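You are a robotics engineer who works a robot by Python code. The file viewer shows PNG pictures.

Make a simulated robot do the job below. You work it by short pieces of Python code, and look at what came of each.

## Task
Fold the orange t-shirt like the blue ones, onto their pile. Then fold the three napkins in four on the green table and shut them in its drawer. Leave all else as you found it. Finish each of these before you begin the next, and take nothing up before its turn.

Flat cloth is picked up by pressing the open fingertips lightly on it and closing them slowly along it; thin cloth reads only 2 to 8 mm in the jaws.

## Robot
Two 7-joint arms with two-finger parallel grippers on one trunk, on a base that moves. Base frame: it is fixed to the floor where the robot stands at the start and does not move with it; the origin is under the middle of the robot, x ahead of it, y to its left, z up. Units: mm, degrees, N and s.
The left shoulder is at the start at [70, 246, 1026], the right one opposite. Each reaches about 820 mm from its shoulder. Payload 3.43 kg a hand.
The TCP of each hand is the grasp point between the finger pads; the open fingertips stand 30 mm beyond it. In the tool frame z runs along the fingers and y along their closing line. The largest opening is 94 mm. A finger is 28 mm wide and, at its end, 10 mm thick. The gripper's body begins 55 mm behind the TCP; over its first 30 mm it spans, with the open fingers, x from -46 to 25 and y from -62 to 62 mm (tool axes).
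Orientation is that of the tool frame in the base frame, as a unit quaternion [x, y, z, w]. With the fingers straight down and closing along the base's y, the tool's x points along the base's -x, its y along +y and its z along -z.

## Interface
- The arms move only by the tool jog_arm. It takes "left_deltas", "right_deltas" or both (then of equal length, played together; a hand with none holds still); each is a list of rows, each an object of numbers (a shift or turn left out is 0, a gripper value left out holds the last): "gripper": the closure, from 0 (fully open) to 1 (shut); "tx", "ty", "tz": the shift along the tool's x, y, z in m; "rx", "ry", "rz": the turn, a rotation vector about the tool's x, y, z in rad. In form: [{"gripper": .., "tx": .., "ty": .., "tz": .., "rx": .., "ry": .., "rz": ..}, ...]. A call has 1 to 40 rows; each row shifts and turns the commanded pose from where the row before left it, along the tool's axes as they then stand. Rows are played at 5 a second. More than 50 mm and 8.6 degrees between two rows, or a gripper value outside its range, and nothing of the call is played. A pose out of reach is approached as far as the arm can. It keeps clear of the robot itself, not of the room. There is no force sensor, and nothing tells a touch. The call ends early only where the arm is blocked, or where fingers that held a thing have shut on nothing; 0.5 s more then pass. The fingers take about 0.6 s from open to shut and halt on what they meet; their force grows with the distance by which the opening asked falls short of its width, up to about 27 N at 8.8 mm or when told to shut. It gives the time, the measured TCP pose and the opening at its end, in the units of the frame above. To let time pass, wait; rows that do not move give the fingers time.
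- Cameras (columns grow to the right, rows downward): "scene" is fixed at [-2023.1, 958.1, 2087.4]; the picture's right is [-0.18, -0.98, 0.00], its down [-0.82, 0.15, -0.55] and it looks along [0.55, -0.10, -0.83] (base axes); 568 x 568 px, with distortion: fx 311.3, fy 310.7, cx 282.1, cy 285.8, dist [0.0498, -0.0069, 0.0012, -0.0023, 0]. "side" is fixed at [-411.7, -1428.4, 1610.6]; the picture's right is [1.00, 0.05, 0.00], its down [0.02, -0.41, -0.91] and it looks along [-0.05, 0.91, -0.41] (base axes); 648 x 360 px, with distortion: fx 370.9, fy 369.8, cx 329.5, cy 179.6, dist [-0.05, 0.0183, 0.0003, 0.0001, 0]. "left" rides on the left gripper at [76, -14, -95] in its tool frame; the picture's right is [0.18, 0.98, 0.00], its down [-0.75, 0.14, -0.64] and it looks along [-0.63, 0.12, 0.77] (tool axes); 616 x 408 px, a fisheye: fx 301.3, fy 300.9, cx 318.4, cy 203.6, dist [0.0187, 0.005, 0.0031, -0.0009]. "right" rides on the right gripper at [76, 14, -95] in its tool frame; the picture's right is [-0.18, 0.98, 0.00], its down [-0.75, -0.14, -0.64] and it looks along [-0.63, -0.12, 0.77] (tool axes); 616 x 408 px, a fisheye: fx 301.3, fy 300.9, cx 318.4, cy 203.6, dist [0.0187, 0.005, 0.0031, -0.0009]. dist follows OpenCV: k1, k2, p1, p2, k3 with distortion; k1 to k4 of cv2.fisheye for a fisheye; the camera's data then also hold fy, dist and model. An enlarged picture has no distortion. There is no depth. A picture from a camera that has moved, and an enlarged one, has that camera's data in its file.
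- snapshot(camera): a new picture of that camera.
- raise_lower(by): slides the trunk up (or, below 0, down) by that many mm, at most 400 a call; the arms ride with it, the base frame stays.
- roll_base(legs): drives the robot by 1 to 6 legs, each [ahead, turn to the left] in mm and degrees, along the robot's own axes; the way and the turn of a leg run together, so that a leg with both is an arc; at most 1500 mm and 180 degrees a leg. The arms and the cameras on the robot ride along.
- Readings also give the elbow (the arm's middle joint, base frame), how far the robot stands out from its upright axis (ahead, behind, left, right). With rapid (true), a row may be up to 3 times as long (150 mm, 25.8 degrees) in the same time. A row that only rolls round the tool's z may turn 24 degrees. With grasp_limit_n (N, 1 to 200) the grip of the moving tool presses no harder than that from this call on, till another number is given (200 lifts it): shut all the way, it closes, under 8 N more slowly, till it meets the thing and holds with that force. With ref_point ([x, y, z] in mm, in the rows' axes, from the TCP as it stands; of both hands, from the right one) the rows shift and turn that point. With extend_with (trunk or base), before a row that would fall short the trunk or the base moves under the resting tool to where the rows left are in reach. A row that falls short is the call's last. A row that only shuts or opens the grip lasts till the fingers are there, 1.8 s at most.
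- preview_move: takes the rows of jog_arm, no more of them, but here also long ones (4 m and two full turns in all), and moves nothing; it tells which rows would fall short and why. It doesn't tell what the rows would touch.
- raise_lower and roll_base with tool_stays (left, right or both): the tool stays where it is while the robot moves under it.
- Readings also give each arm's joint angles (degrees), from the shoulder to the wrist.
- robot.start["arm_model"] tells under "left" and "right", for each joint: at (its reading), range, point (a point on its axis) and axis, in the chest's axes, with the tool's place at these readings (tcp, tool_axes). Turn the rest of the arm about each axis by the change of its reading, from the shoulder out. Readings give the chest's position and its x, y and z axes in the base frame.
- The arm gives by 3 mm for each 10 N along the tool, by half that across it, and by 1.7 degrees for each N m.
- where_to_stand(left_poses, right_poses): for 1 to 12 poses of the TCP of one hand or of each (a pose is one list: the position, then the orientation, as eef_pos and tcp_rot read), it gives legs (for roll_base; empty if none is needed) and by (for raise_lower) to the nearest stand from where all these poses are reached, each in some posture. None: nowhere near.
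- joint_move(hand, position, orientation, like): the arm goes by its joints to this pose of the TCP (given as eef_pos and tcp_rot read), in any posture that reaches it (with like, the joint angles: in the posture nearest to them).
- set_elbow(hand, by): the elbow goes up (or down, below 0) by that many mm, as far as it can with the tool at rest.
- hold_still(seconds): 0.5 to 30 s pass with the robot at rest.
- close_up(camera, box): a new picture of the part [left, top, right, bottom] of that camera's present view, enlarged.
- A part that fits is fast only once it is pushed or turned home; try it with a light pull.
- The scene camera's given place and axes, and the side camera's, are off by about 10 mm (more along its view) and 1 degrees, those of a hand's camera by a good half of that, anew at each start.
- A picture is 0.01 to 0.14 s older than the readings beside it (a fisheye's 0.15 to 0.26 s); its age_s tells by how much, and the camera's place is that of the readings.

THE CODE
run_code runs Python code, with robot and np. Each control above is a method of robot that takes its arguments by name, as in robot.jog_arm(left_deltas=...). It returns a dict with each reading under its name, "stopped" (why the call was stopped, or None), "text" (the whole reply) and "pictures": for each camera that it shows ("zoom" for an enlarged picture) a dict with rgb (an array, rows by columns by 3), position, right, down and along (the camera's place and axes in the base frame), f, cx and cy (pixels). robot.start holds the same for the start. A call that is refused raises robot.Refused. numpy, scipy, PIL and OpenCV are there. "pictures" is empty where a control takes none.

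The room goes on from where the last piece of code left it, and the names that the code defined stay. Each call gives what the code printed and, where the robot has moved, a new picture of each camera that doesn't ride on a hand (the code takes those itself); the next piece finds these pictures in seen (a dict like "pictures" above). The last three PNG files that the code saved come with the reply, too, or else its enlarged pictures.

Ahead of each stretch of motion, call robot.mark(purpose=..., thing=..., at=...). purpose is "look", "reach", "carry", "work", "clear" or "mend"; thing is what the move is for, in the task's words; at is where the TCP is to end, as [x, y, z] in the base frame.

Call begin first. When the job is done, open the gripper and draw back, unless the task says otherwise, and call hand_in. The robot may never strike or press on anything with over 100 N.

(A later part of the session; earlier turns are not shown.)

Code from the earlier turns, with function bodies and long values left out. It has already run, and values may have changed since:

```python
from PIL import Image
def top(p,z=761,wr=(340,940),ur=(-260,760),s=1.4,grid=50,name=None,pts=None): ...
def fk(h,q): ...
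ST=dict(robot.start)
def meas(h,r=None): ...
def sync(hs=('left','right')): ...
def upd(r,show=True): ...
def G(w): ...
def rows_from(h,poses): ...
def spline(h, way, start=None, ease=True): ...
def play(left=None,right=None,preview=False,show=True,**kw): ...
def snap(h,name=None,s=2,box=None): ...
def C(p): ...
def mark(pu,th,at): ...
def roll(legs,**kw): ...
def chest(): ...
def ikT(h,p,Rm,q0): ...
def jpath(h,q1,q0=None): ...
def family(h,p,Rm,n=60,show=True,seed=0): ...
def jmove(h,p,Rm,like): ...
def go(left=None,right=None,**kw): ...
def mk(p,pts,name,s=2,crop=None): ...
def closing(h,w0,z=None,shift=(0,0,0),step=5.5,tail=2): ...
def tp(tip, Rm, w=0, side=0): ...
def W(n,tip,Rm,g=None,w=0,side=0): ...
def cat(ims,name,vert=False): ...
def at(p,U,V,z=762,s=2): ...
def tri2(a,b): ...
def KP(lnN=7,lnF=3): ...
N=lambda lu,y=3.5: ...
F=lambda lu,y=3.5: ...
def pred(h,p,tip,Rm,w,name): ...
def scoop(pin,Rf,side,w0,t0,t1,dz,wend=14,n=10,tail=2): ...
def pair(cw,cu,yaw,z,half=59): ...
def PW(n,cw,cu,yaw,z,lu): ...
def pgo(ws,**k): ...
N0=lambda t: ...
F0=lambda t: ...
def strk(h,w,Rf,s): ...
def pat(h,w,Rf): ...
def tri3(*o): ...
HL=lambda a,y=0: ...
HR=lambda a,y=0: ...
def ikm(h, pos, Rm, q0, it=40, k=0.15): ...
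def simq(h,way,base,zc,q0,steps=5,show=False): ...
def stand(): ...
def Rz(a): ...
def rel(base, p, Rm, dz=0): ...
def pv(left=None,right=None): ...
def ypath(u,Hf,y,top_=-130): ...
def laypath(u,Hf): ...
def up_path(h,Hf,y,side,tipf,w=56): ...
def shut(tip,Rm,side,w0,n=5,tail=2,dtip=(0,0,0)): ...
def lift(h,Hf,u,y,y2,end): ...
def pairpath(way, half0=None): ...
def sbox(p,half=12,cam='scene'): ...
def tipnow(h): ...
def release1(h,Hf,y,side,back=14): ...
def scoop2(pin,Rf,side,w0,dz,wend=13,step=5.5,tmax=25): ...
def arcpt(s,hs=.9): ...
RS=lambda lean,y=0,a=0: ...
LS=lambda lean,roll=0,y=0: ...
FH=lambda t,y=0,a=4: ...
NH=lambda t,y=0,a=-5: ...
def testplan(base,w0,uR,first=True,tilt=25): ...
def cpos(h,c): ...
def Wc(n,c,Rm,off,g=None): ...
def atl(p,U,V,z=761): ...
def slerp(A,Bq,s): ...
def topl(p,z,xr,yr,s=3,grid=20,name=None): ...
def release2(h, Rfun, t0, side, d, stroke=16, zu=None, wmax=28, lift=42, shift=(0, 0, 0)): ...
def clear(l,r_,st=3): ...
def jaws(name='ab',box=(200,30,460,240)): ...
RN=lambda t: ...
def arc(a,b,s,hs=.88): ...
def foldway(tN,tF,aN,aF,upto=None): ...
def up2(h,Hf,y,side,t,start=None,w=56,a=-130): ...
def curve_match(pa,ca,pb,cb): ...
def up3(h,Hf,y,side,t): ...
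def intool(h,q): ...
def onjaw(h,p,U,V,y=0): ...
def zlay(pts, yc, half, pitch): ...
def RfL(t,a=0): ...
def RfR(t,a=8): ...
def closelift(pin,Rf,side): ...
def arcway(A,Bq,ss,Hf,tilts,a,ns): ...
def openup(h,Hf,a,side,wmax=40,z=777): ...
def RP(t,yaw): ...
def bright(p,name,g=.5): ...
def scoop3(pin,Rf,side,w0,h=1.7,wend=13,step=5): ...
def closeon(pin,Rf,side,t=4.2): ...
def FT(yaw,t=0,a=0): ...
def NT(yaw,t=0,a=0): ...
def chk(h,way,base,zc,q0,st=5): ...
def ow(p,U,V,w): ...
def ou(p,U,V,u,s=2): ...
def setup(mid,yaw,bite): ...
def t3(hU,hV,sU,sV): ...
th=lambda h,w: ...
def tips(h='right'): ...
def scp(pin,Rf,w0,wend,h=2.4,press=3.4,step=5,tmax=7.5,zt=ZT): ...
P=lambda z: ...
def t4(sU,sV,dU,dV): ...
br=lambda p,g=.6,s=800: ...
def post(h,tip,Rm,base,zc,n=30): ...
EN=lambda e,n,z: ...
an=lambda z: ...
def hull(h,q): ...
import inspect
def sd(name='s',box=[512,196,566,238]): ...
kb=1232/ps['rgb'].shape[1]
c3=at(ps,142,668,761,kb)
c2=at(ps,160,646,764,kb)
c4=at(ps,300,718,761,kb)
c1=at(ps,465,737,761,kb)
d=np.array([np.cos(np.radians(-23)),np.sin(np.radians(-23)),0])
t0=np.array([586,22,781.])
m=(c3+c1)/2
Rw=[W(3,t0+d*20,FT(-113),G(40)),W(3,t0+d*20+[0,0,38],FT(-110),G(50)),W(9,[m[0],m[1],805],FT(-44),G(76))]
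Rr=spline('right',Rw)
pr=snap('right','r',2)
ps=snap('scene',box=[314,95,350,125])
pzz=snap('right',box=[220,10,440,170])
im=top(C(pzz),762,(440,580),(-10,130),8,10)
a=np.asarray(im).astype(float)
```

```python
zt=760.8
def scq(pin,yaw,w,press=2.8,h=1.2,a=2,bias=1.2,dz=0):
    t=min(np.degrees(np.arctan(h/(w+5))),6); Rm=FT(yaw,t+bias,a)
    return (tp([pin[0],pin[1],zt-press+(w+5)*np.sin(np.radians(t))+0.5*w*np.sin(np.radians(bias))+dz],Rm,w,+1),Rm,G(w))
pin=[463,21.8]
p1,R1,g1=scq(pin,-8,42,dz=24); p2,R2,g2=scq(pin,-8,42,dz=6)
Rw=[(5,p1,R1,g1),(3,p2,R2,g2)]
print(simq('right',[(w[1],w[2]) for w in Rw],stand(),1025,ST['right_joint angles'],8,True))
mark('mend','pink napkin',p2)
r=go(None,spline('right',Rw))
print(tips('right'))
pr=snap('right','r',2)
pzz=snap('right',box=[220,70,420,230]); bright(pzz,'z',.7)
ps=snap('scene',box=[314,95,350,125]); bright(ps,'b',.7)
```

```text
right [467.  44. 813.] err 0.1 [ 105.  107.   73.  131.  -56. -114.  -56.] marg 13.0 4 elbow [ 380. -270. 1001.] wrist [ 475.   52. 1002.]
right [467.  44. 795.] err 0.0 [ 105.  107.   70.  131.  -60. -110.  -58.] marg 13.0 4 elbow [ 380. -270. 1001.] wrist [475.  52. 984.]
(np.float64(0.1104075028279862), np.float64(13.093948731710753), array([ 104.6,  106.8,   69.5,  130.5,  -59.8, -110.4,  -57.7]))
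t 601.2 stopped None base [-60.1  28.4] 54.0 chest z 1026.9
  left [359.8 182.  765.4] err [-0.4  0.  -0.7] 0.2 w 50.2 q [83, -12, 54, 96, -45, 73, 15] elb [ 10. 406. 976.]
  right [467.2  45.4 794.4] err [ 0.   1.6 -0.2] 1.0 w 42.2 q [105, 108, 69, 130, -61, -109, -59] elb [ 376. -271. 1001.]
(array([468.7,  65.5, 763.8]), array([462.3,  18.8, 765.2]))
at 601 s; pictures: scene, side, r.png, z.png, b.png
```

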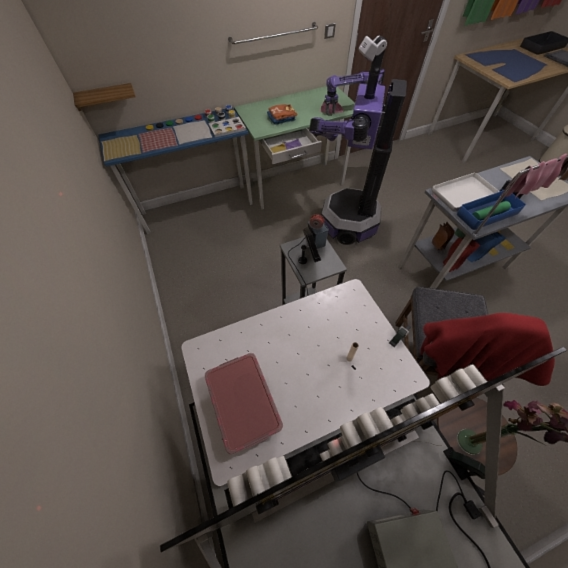

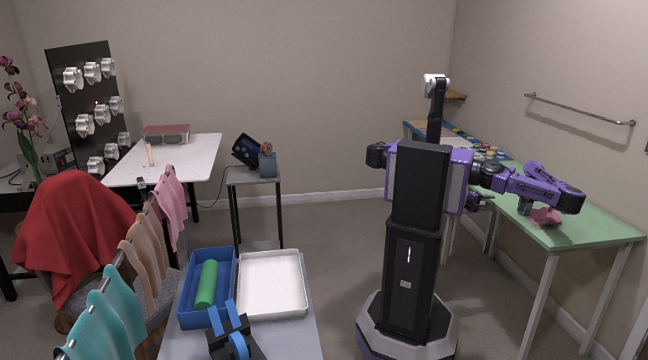

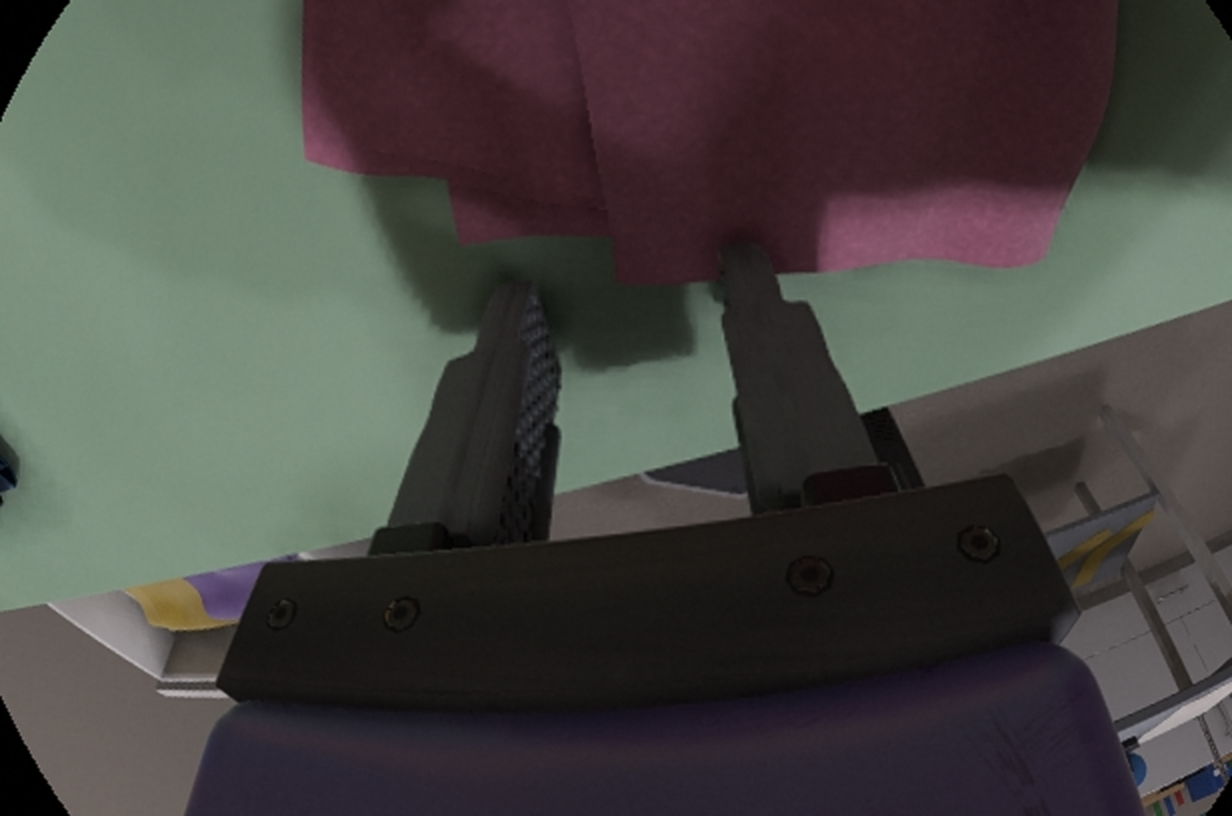

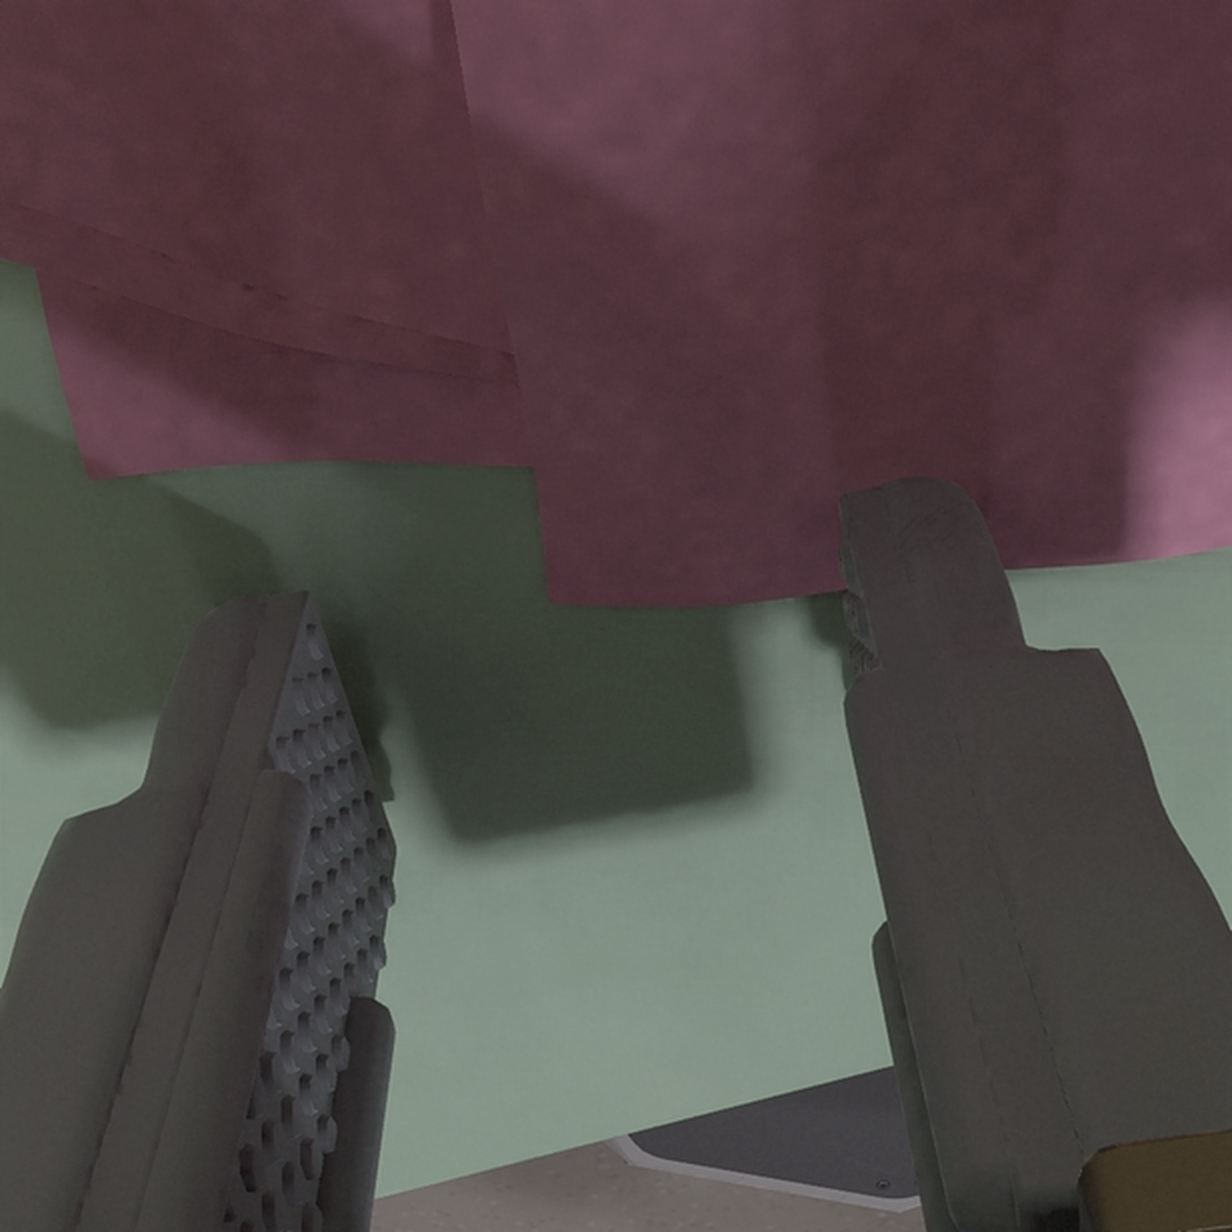

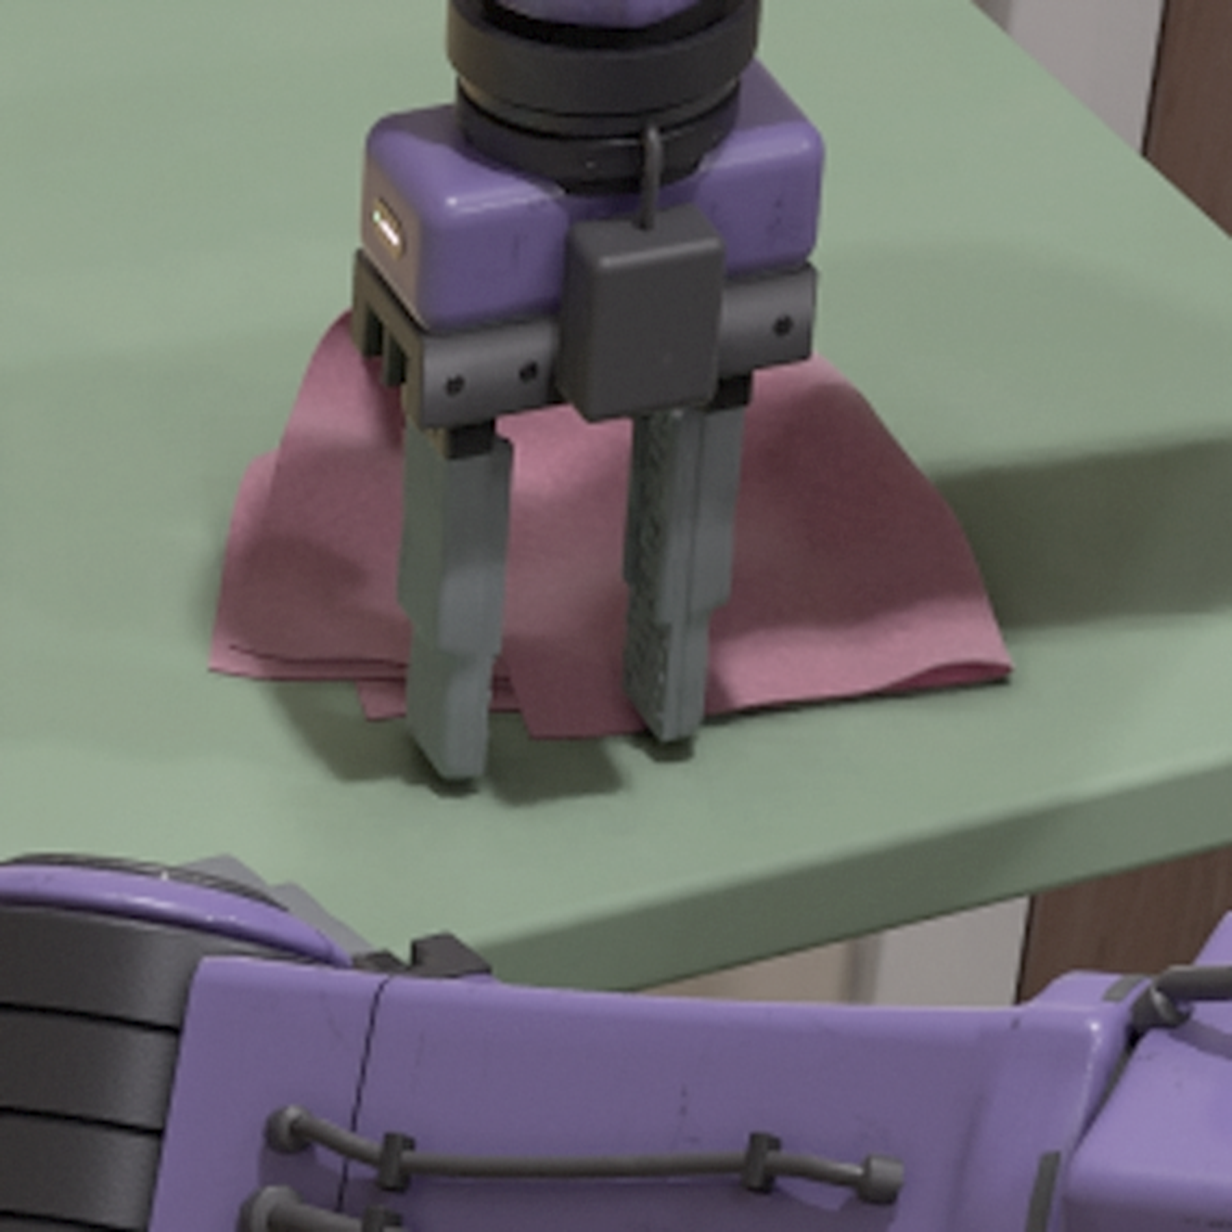

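```python
pin=[465,20.5]
Rr=spline('right',[(2,*scq(pin,-11,42))])+[scq(pin,-11,w) for w in (37,32,27,22,17,12,8)]
pl_,Rl_,_=scq(pin,-11,4); Rr+=[(pl_,Rl_,1.0)]*2
r=go(None,Rr)
print(tips('right'))
pzz=snap('right',box=[220,70,420,230]); bright(pzz,'z',.7)
ps=snap('scene',box=[314,95,350,125]); bright(ps,'b',.7)
```

```text
t 603.5 stopped None base [-60.   28.4] 54.0 chest z 1028.5
  left [359.  182.4 765.8] err [-1.1  0.4 -0.3] 0.1 w 50.2 q [83, -12, 53, 96, -45, 73, 15] elb [ 10. 406. 977.]
  right [467.2  29.2 791.7] err [0.1 3.2 3.2] 1.4 w 1.6 q [102, 108, 70, 130, -60, -112, -55] elb [ 375. -272. 1006.]
(array([466. ,  27.1, 761.8]), array([464.7,  20.7, 762.5]))
at 604 s; pictures: scene, side, z.png, b.png
```

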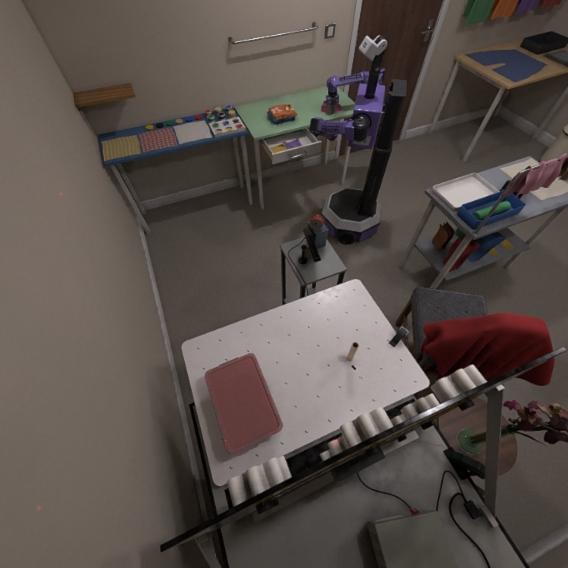

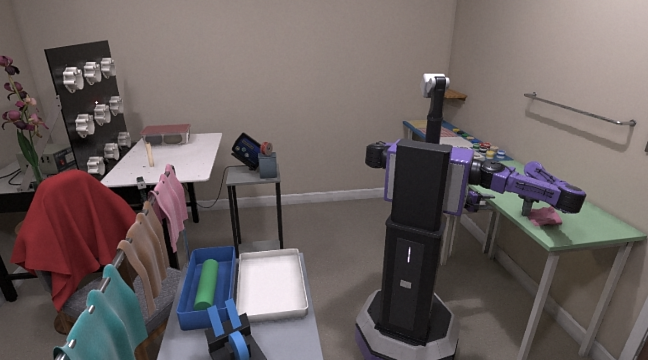

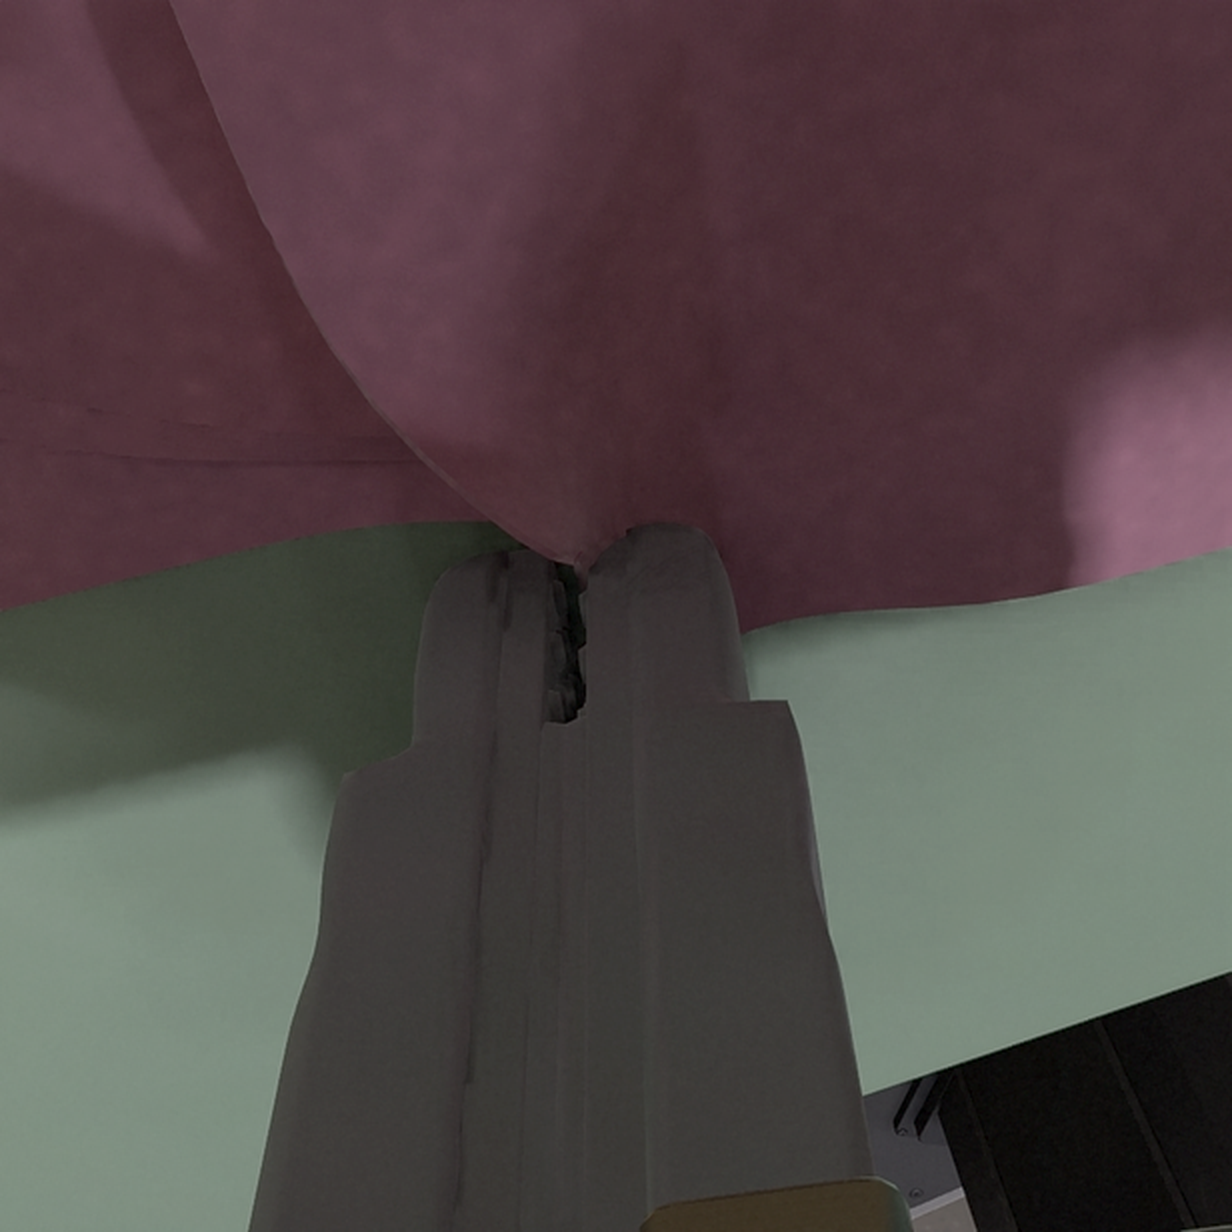

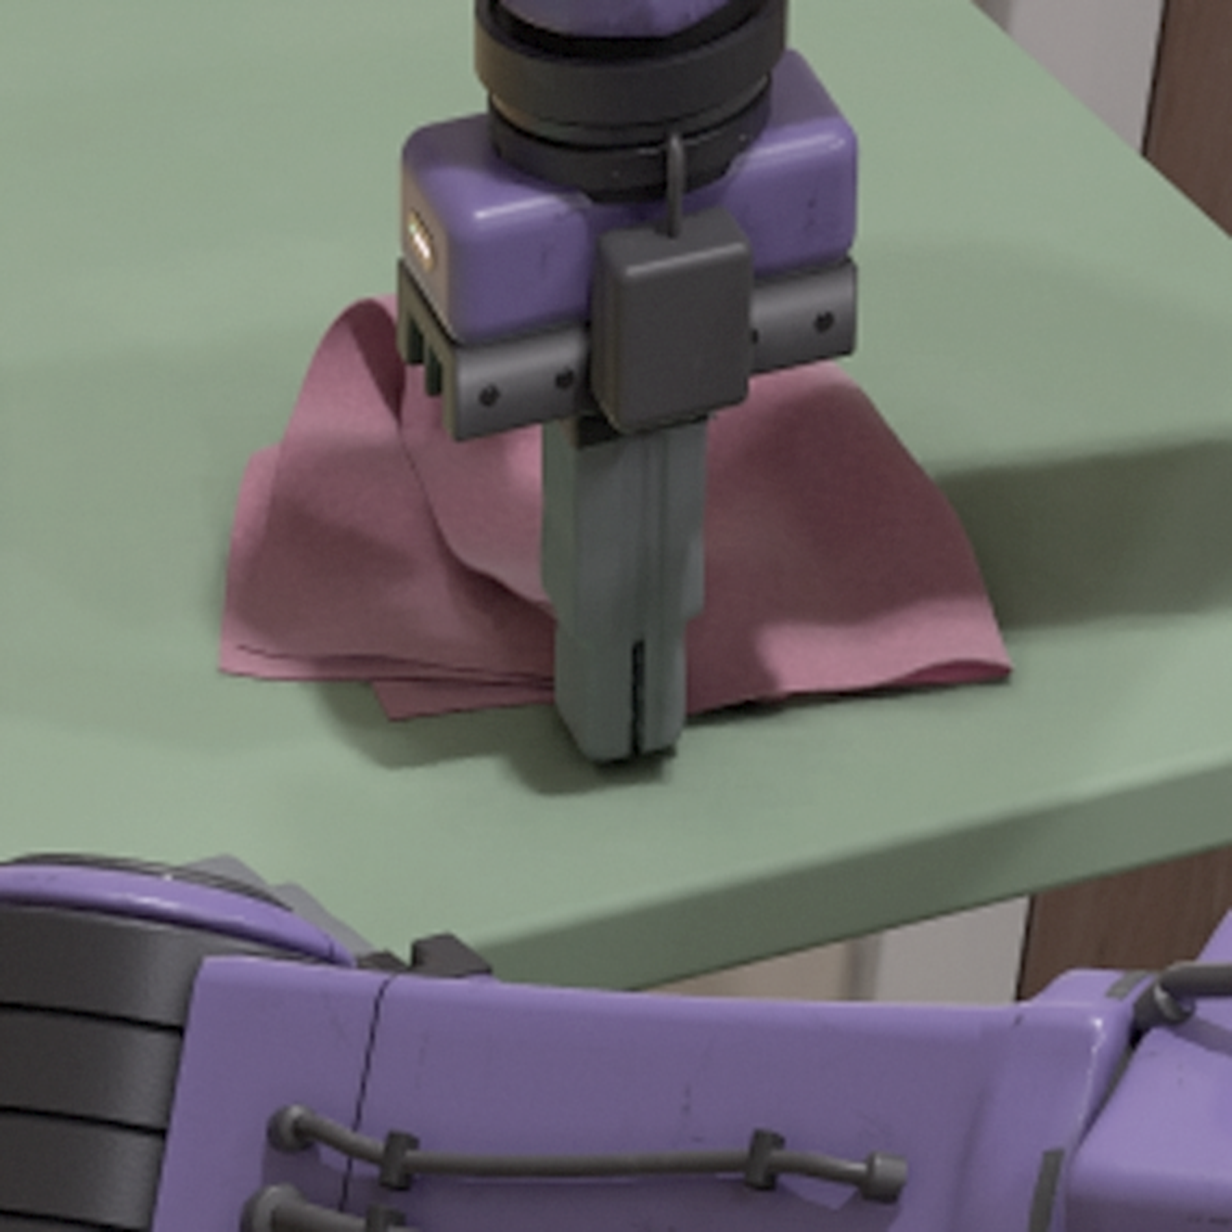

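```python
Rw=[W(2,[466,22,776],FT(-11,5,2),1.0),W(5,[490,20,815],FT(-16,0,0),1.0)]
mark('mend','pink napkin',tp([521,76,768],FT(-28)))
r=go(None,spline('right',Rw))
pr=snap('right','r',2)
ps=snap('scene',box=[314,95,350,125]); bright(ps,'b',.7)
psd=sd()
```

```text
t 606.0 stopped None base [-60.1  28.4] 54.0 chest z 1028.5
  left [359.8 182.  765.4] err [-0.4  0.  -0.7] 0.2 w 50.2 q [83, -12, 53, 96, -45, 73, 15] elb [ 10. 406. 977.]
  right [489.7  20.5 844.3] err [-0.3  0.5 -0.7] 1.3 w 1.6 q [105, 113, 79, 130, -53, -117, -54] elb [ 353. -289. 1000.]
at 606 s; pictures: scene, side, r.png, b.png, s.png
```

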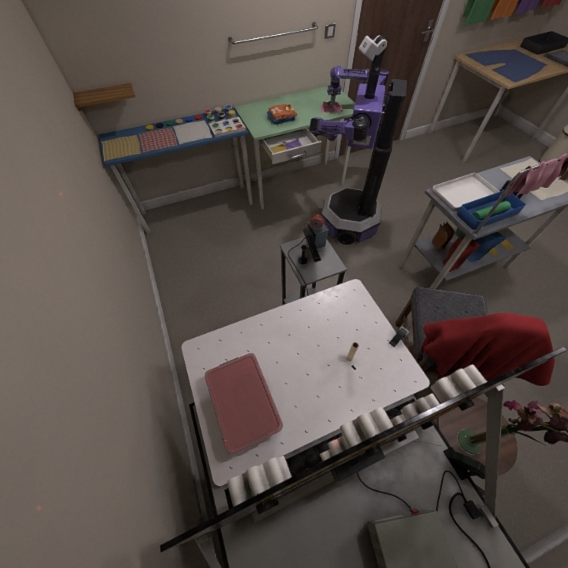

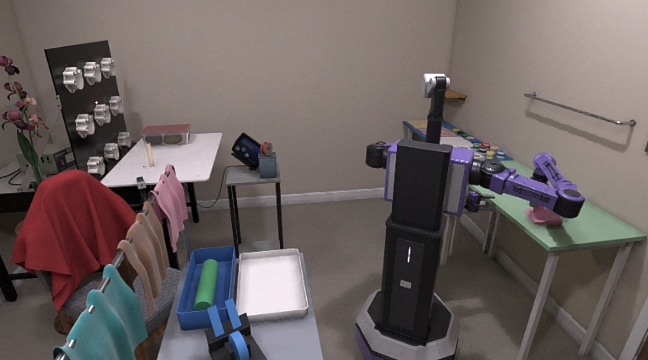

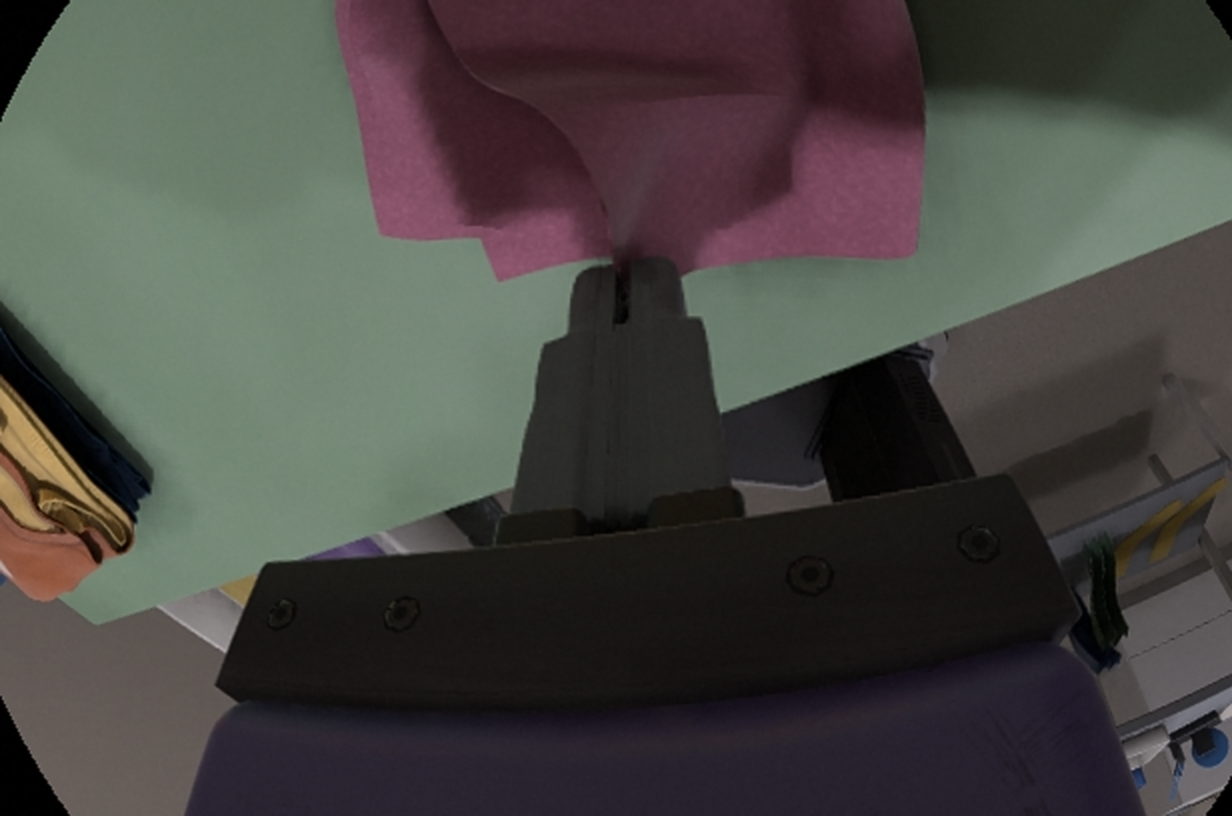

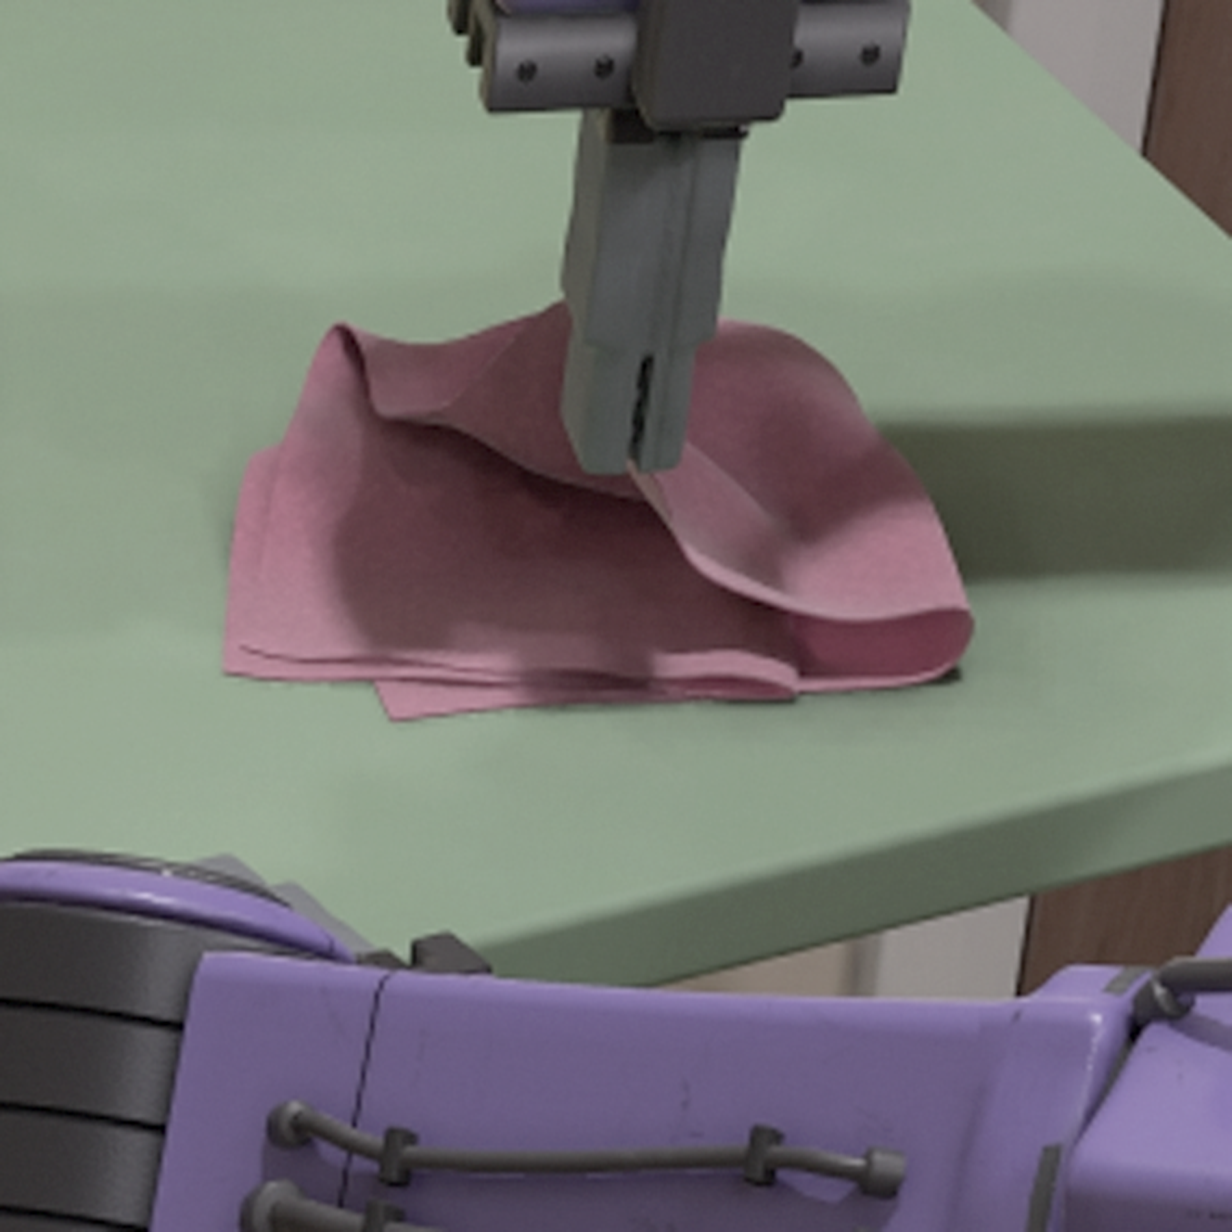

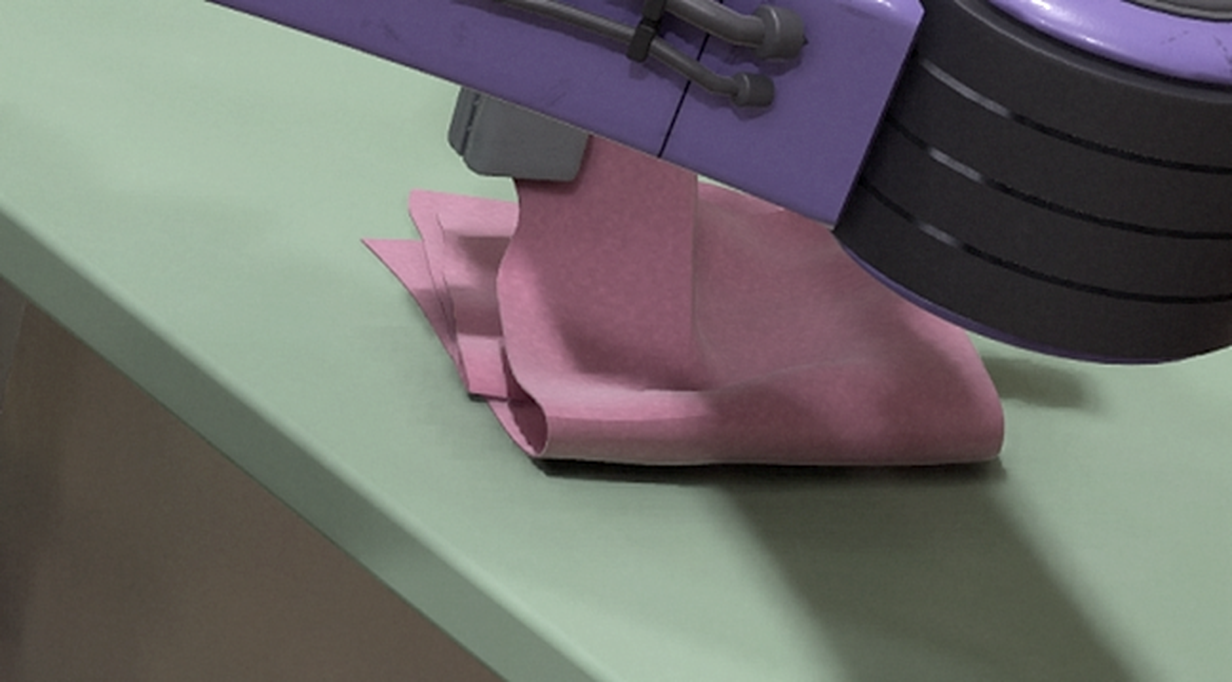

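```python
Rw=[W(5,[528,52,806],FT(-24),1.0),W(4,[520,74,782],FT(-28),1.0)]
r=go(None,spline('right',Rw))
pr=snap('right','r',2)
ps=snap('scene',box=[314,95,350,125]); bright(ps,'b',.7)
psd=sd()
```

```text
t 608.7 stopped None base [-60.1  28.4] 54.0 chest z 1028.5
  left [359.8 182.  765.3] err [-0.4  0.  -0.8] 0.2 w 50.2 q [83, -12, 53, 96, -45, 73, 15] elb [ 10. 406. 977.]
  right [519.2  75.9 812.2] err [-0.8  1.9  0.2] 1.1 w 1.6 q [104, 99, 73, 120, -60, -105, -44] elb [ 404. -243. 1015.]
at 609 s; pictures: scene, side, r.png, b.png, s.png
```

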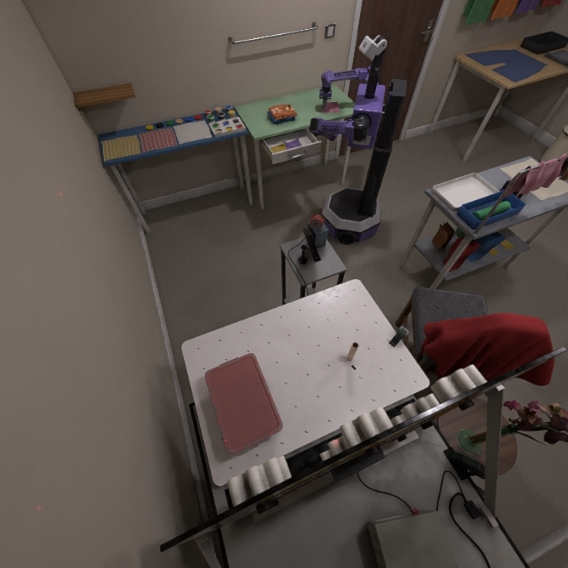

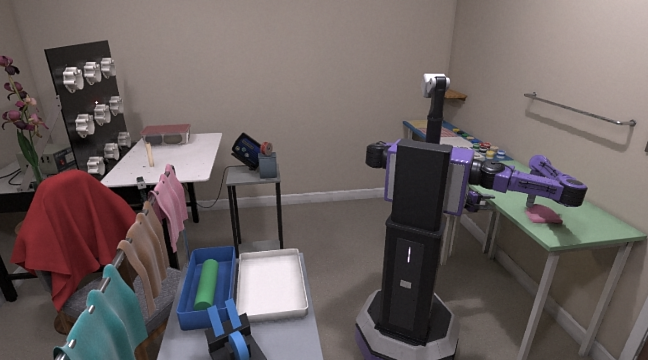

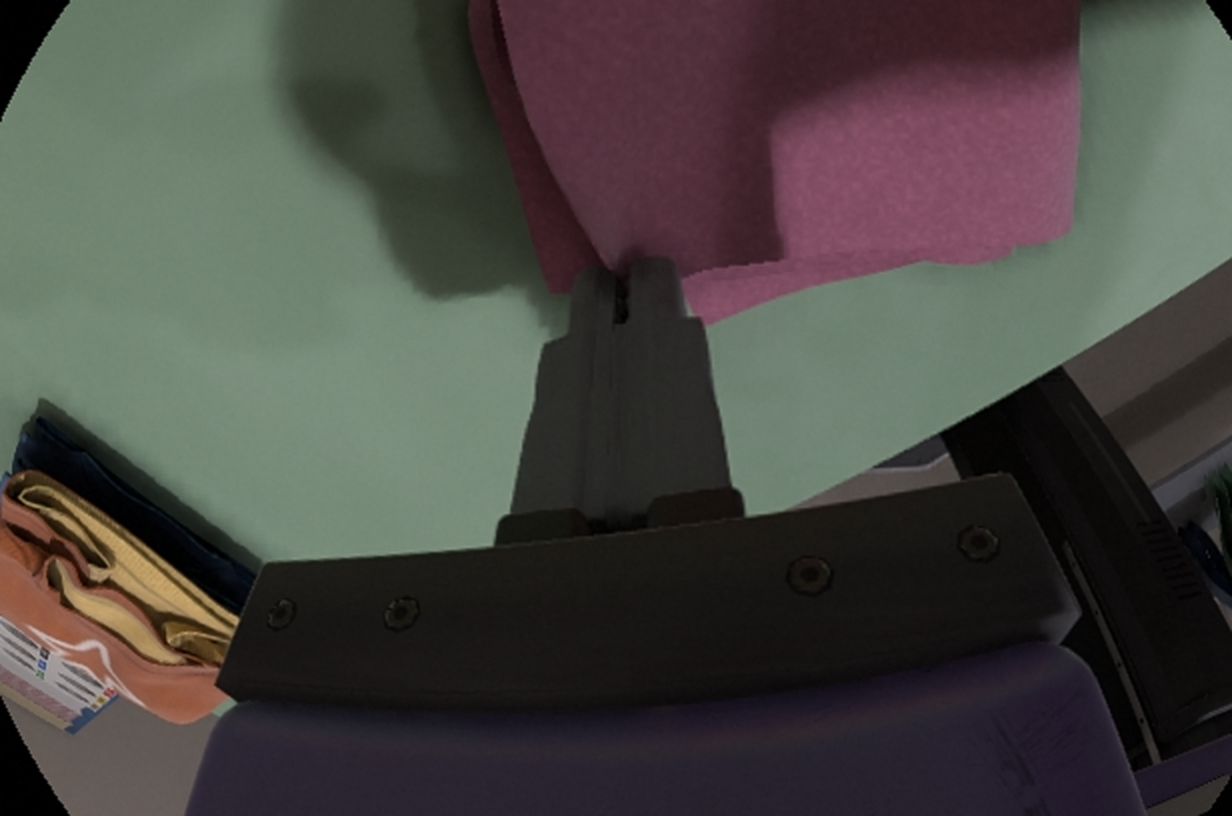

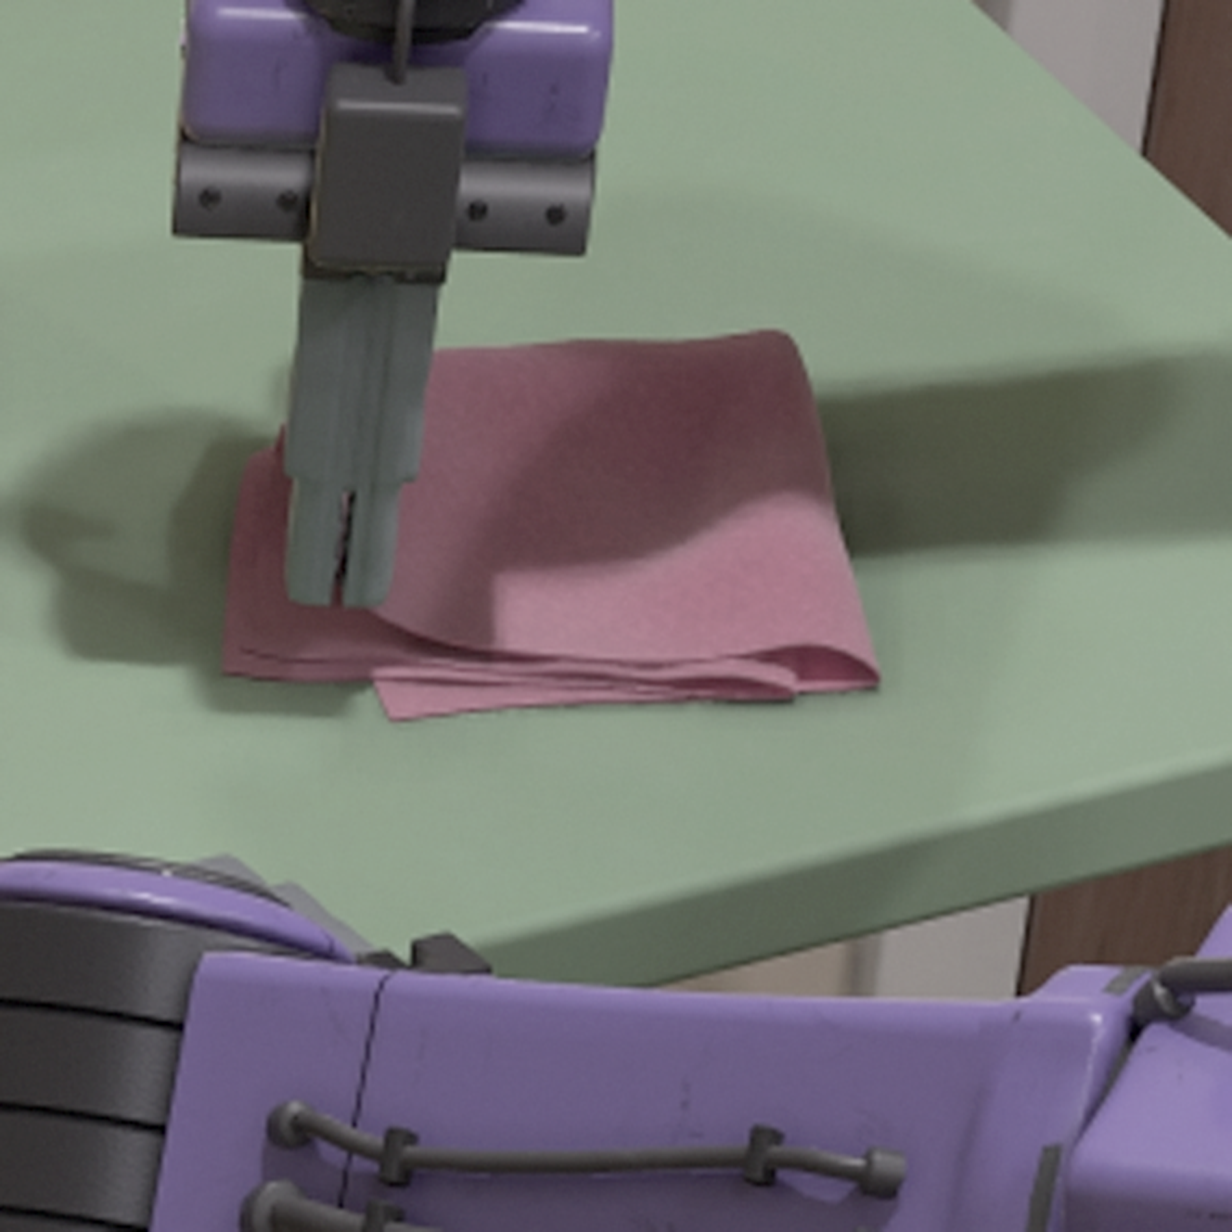

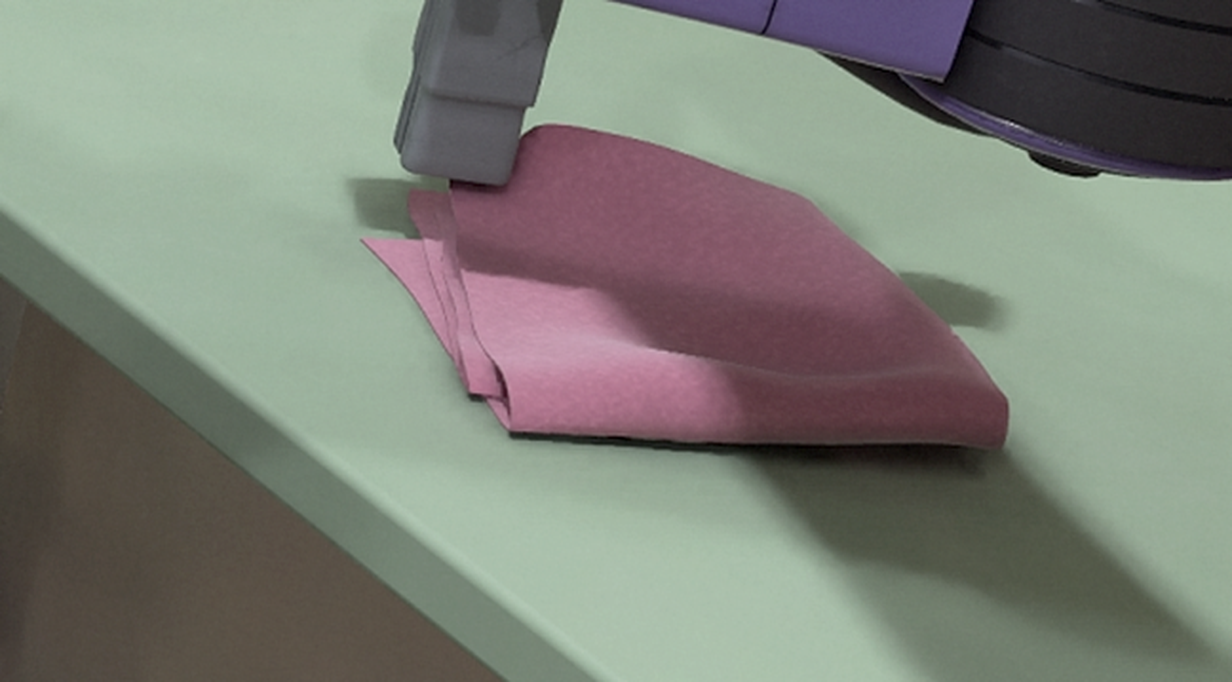

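```python
Rq=FT(-28); pt=[517,78,768]
Rw=[W(3,pt,Rq,1.0)]
Rr=spline('right',Rw)
Rr+=[(tp([517,77,768.5],Rq,w,+1),Rq,G(w)) for w in (14,26,38)]
st=Rr[-1]
Rr+=spline('right',[(2,tp([519,83,780],Rq,42,+1),Rq,G(42)),W(4,[512,88,812],FT(-42),G(50))],start=st)
mark('clear','pink napkin',Rr[-1][0])
r=go(None,Rr)
pr=snap('right','r',2)
ps=snap('scene',box=[314,95,350,125]); bright(ps,'b',.7)
psd=sd()
```

```text
t 611.6 stopped None base [-60.1  28.4] 54.0 chest z 1028.5
  left [359.8 182.  765.3] err [-0.4  0.  -0.8] 0.2 w 50.2 q [83, -12, 53, 96, -45, 73, 15] elb [ 10. 406. 977.]
  right [511.8  88.7 843.4] err [-0.2  0.7  1.4] 1.3 w 50.2 q [106, 98, 76, 121, -54, -112, -24] elb [ 410. -235. 1019.]
at 612 s; pictures: scene, side, r.png, b.png, s.png
```

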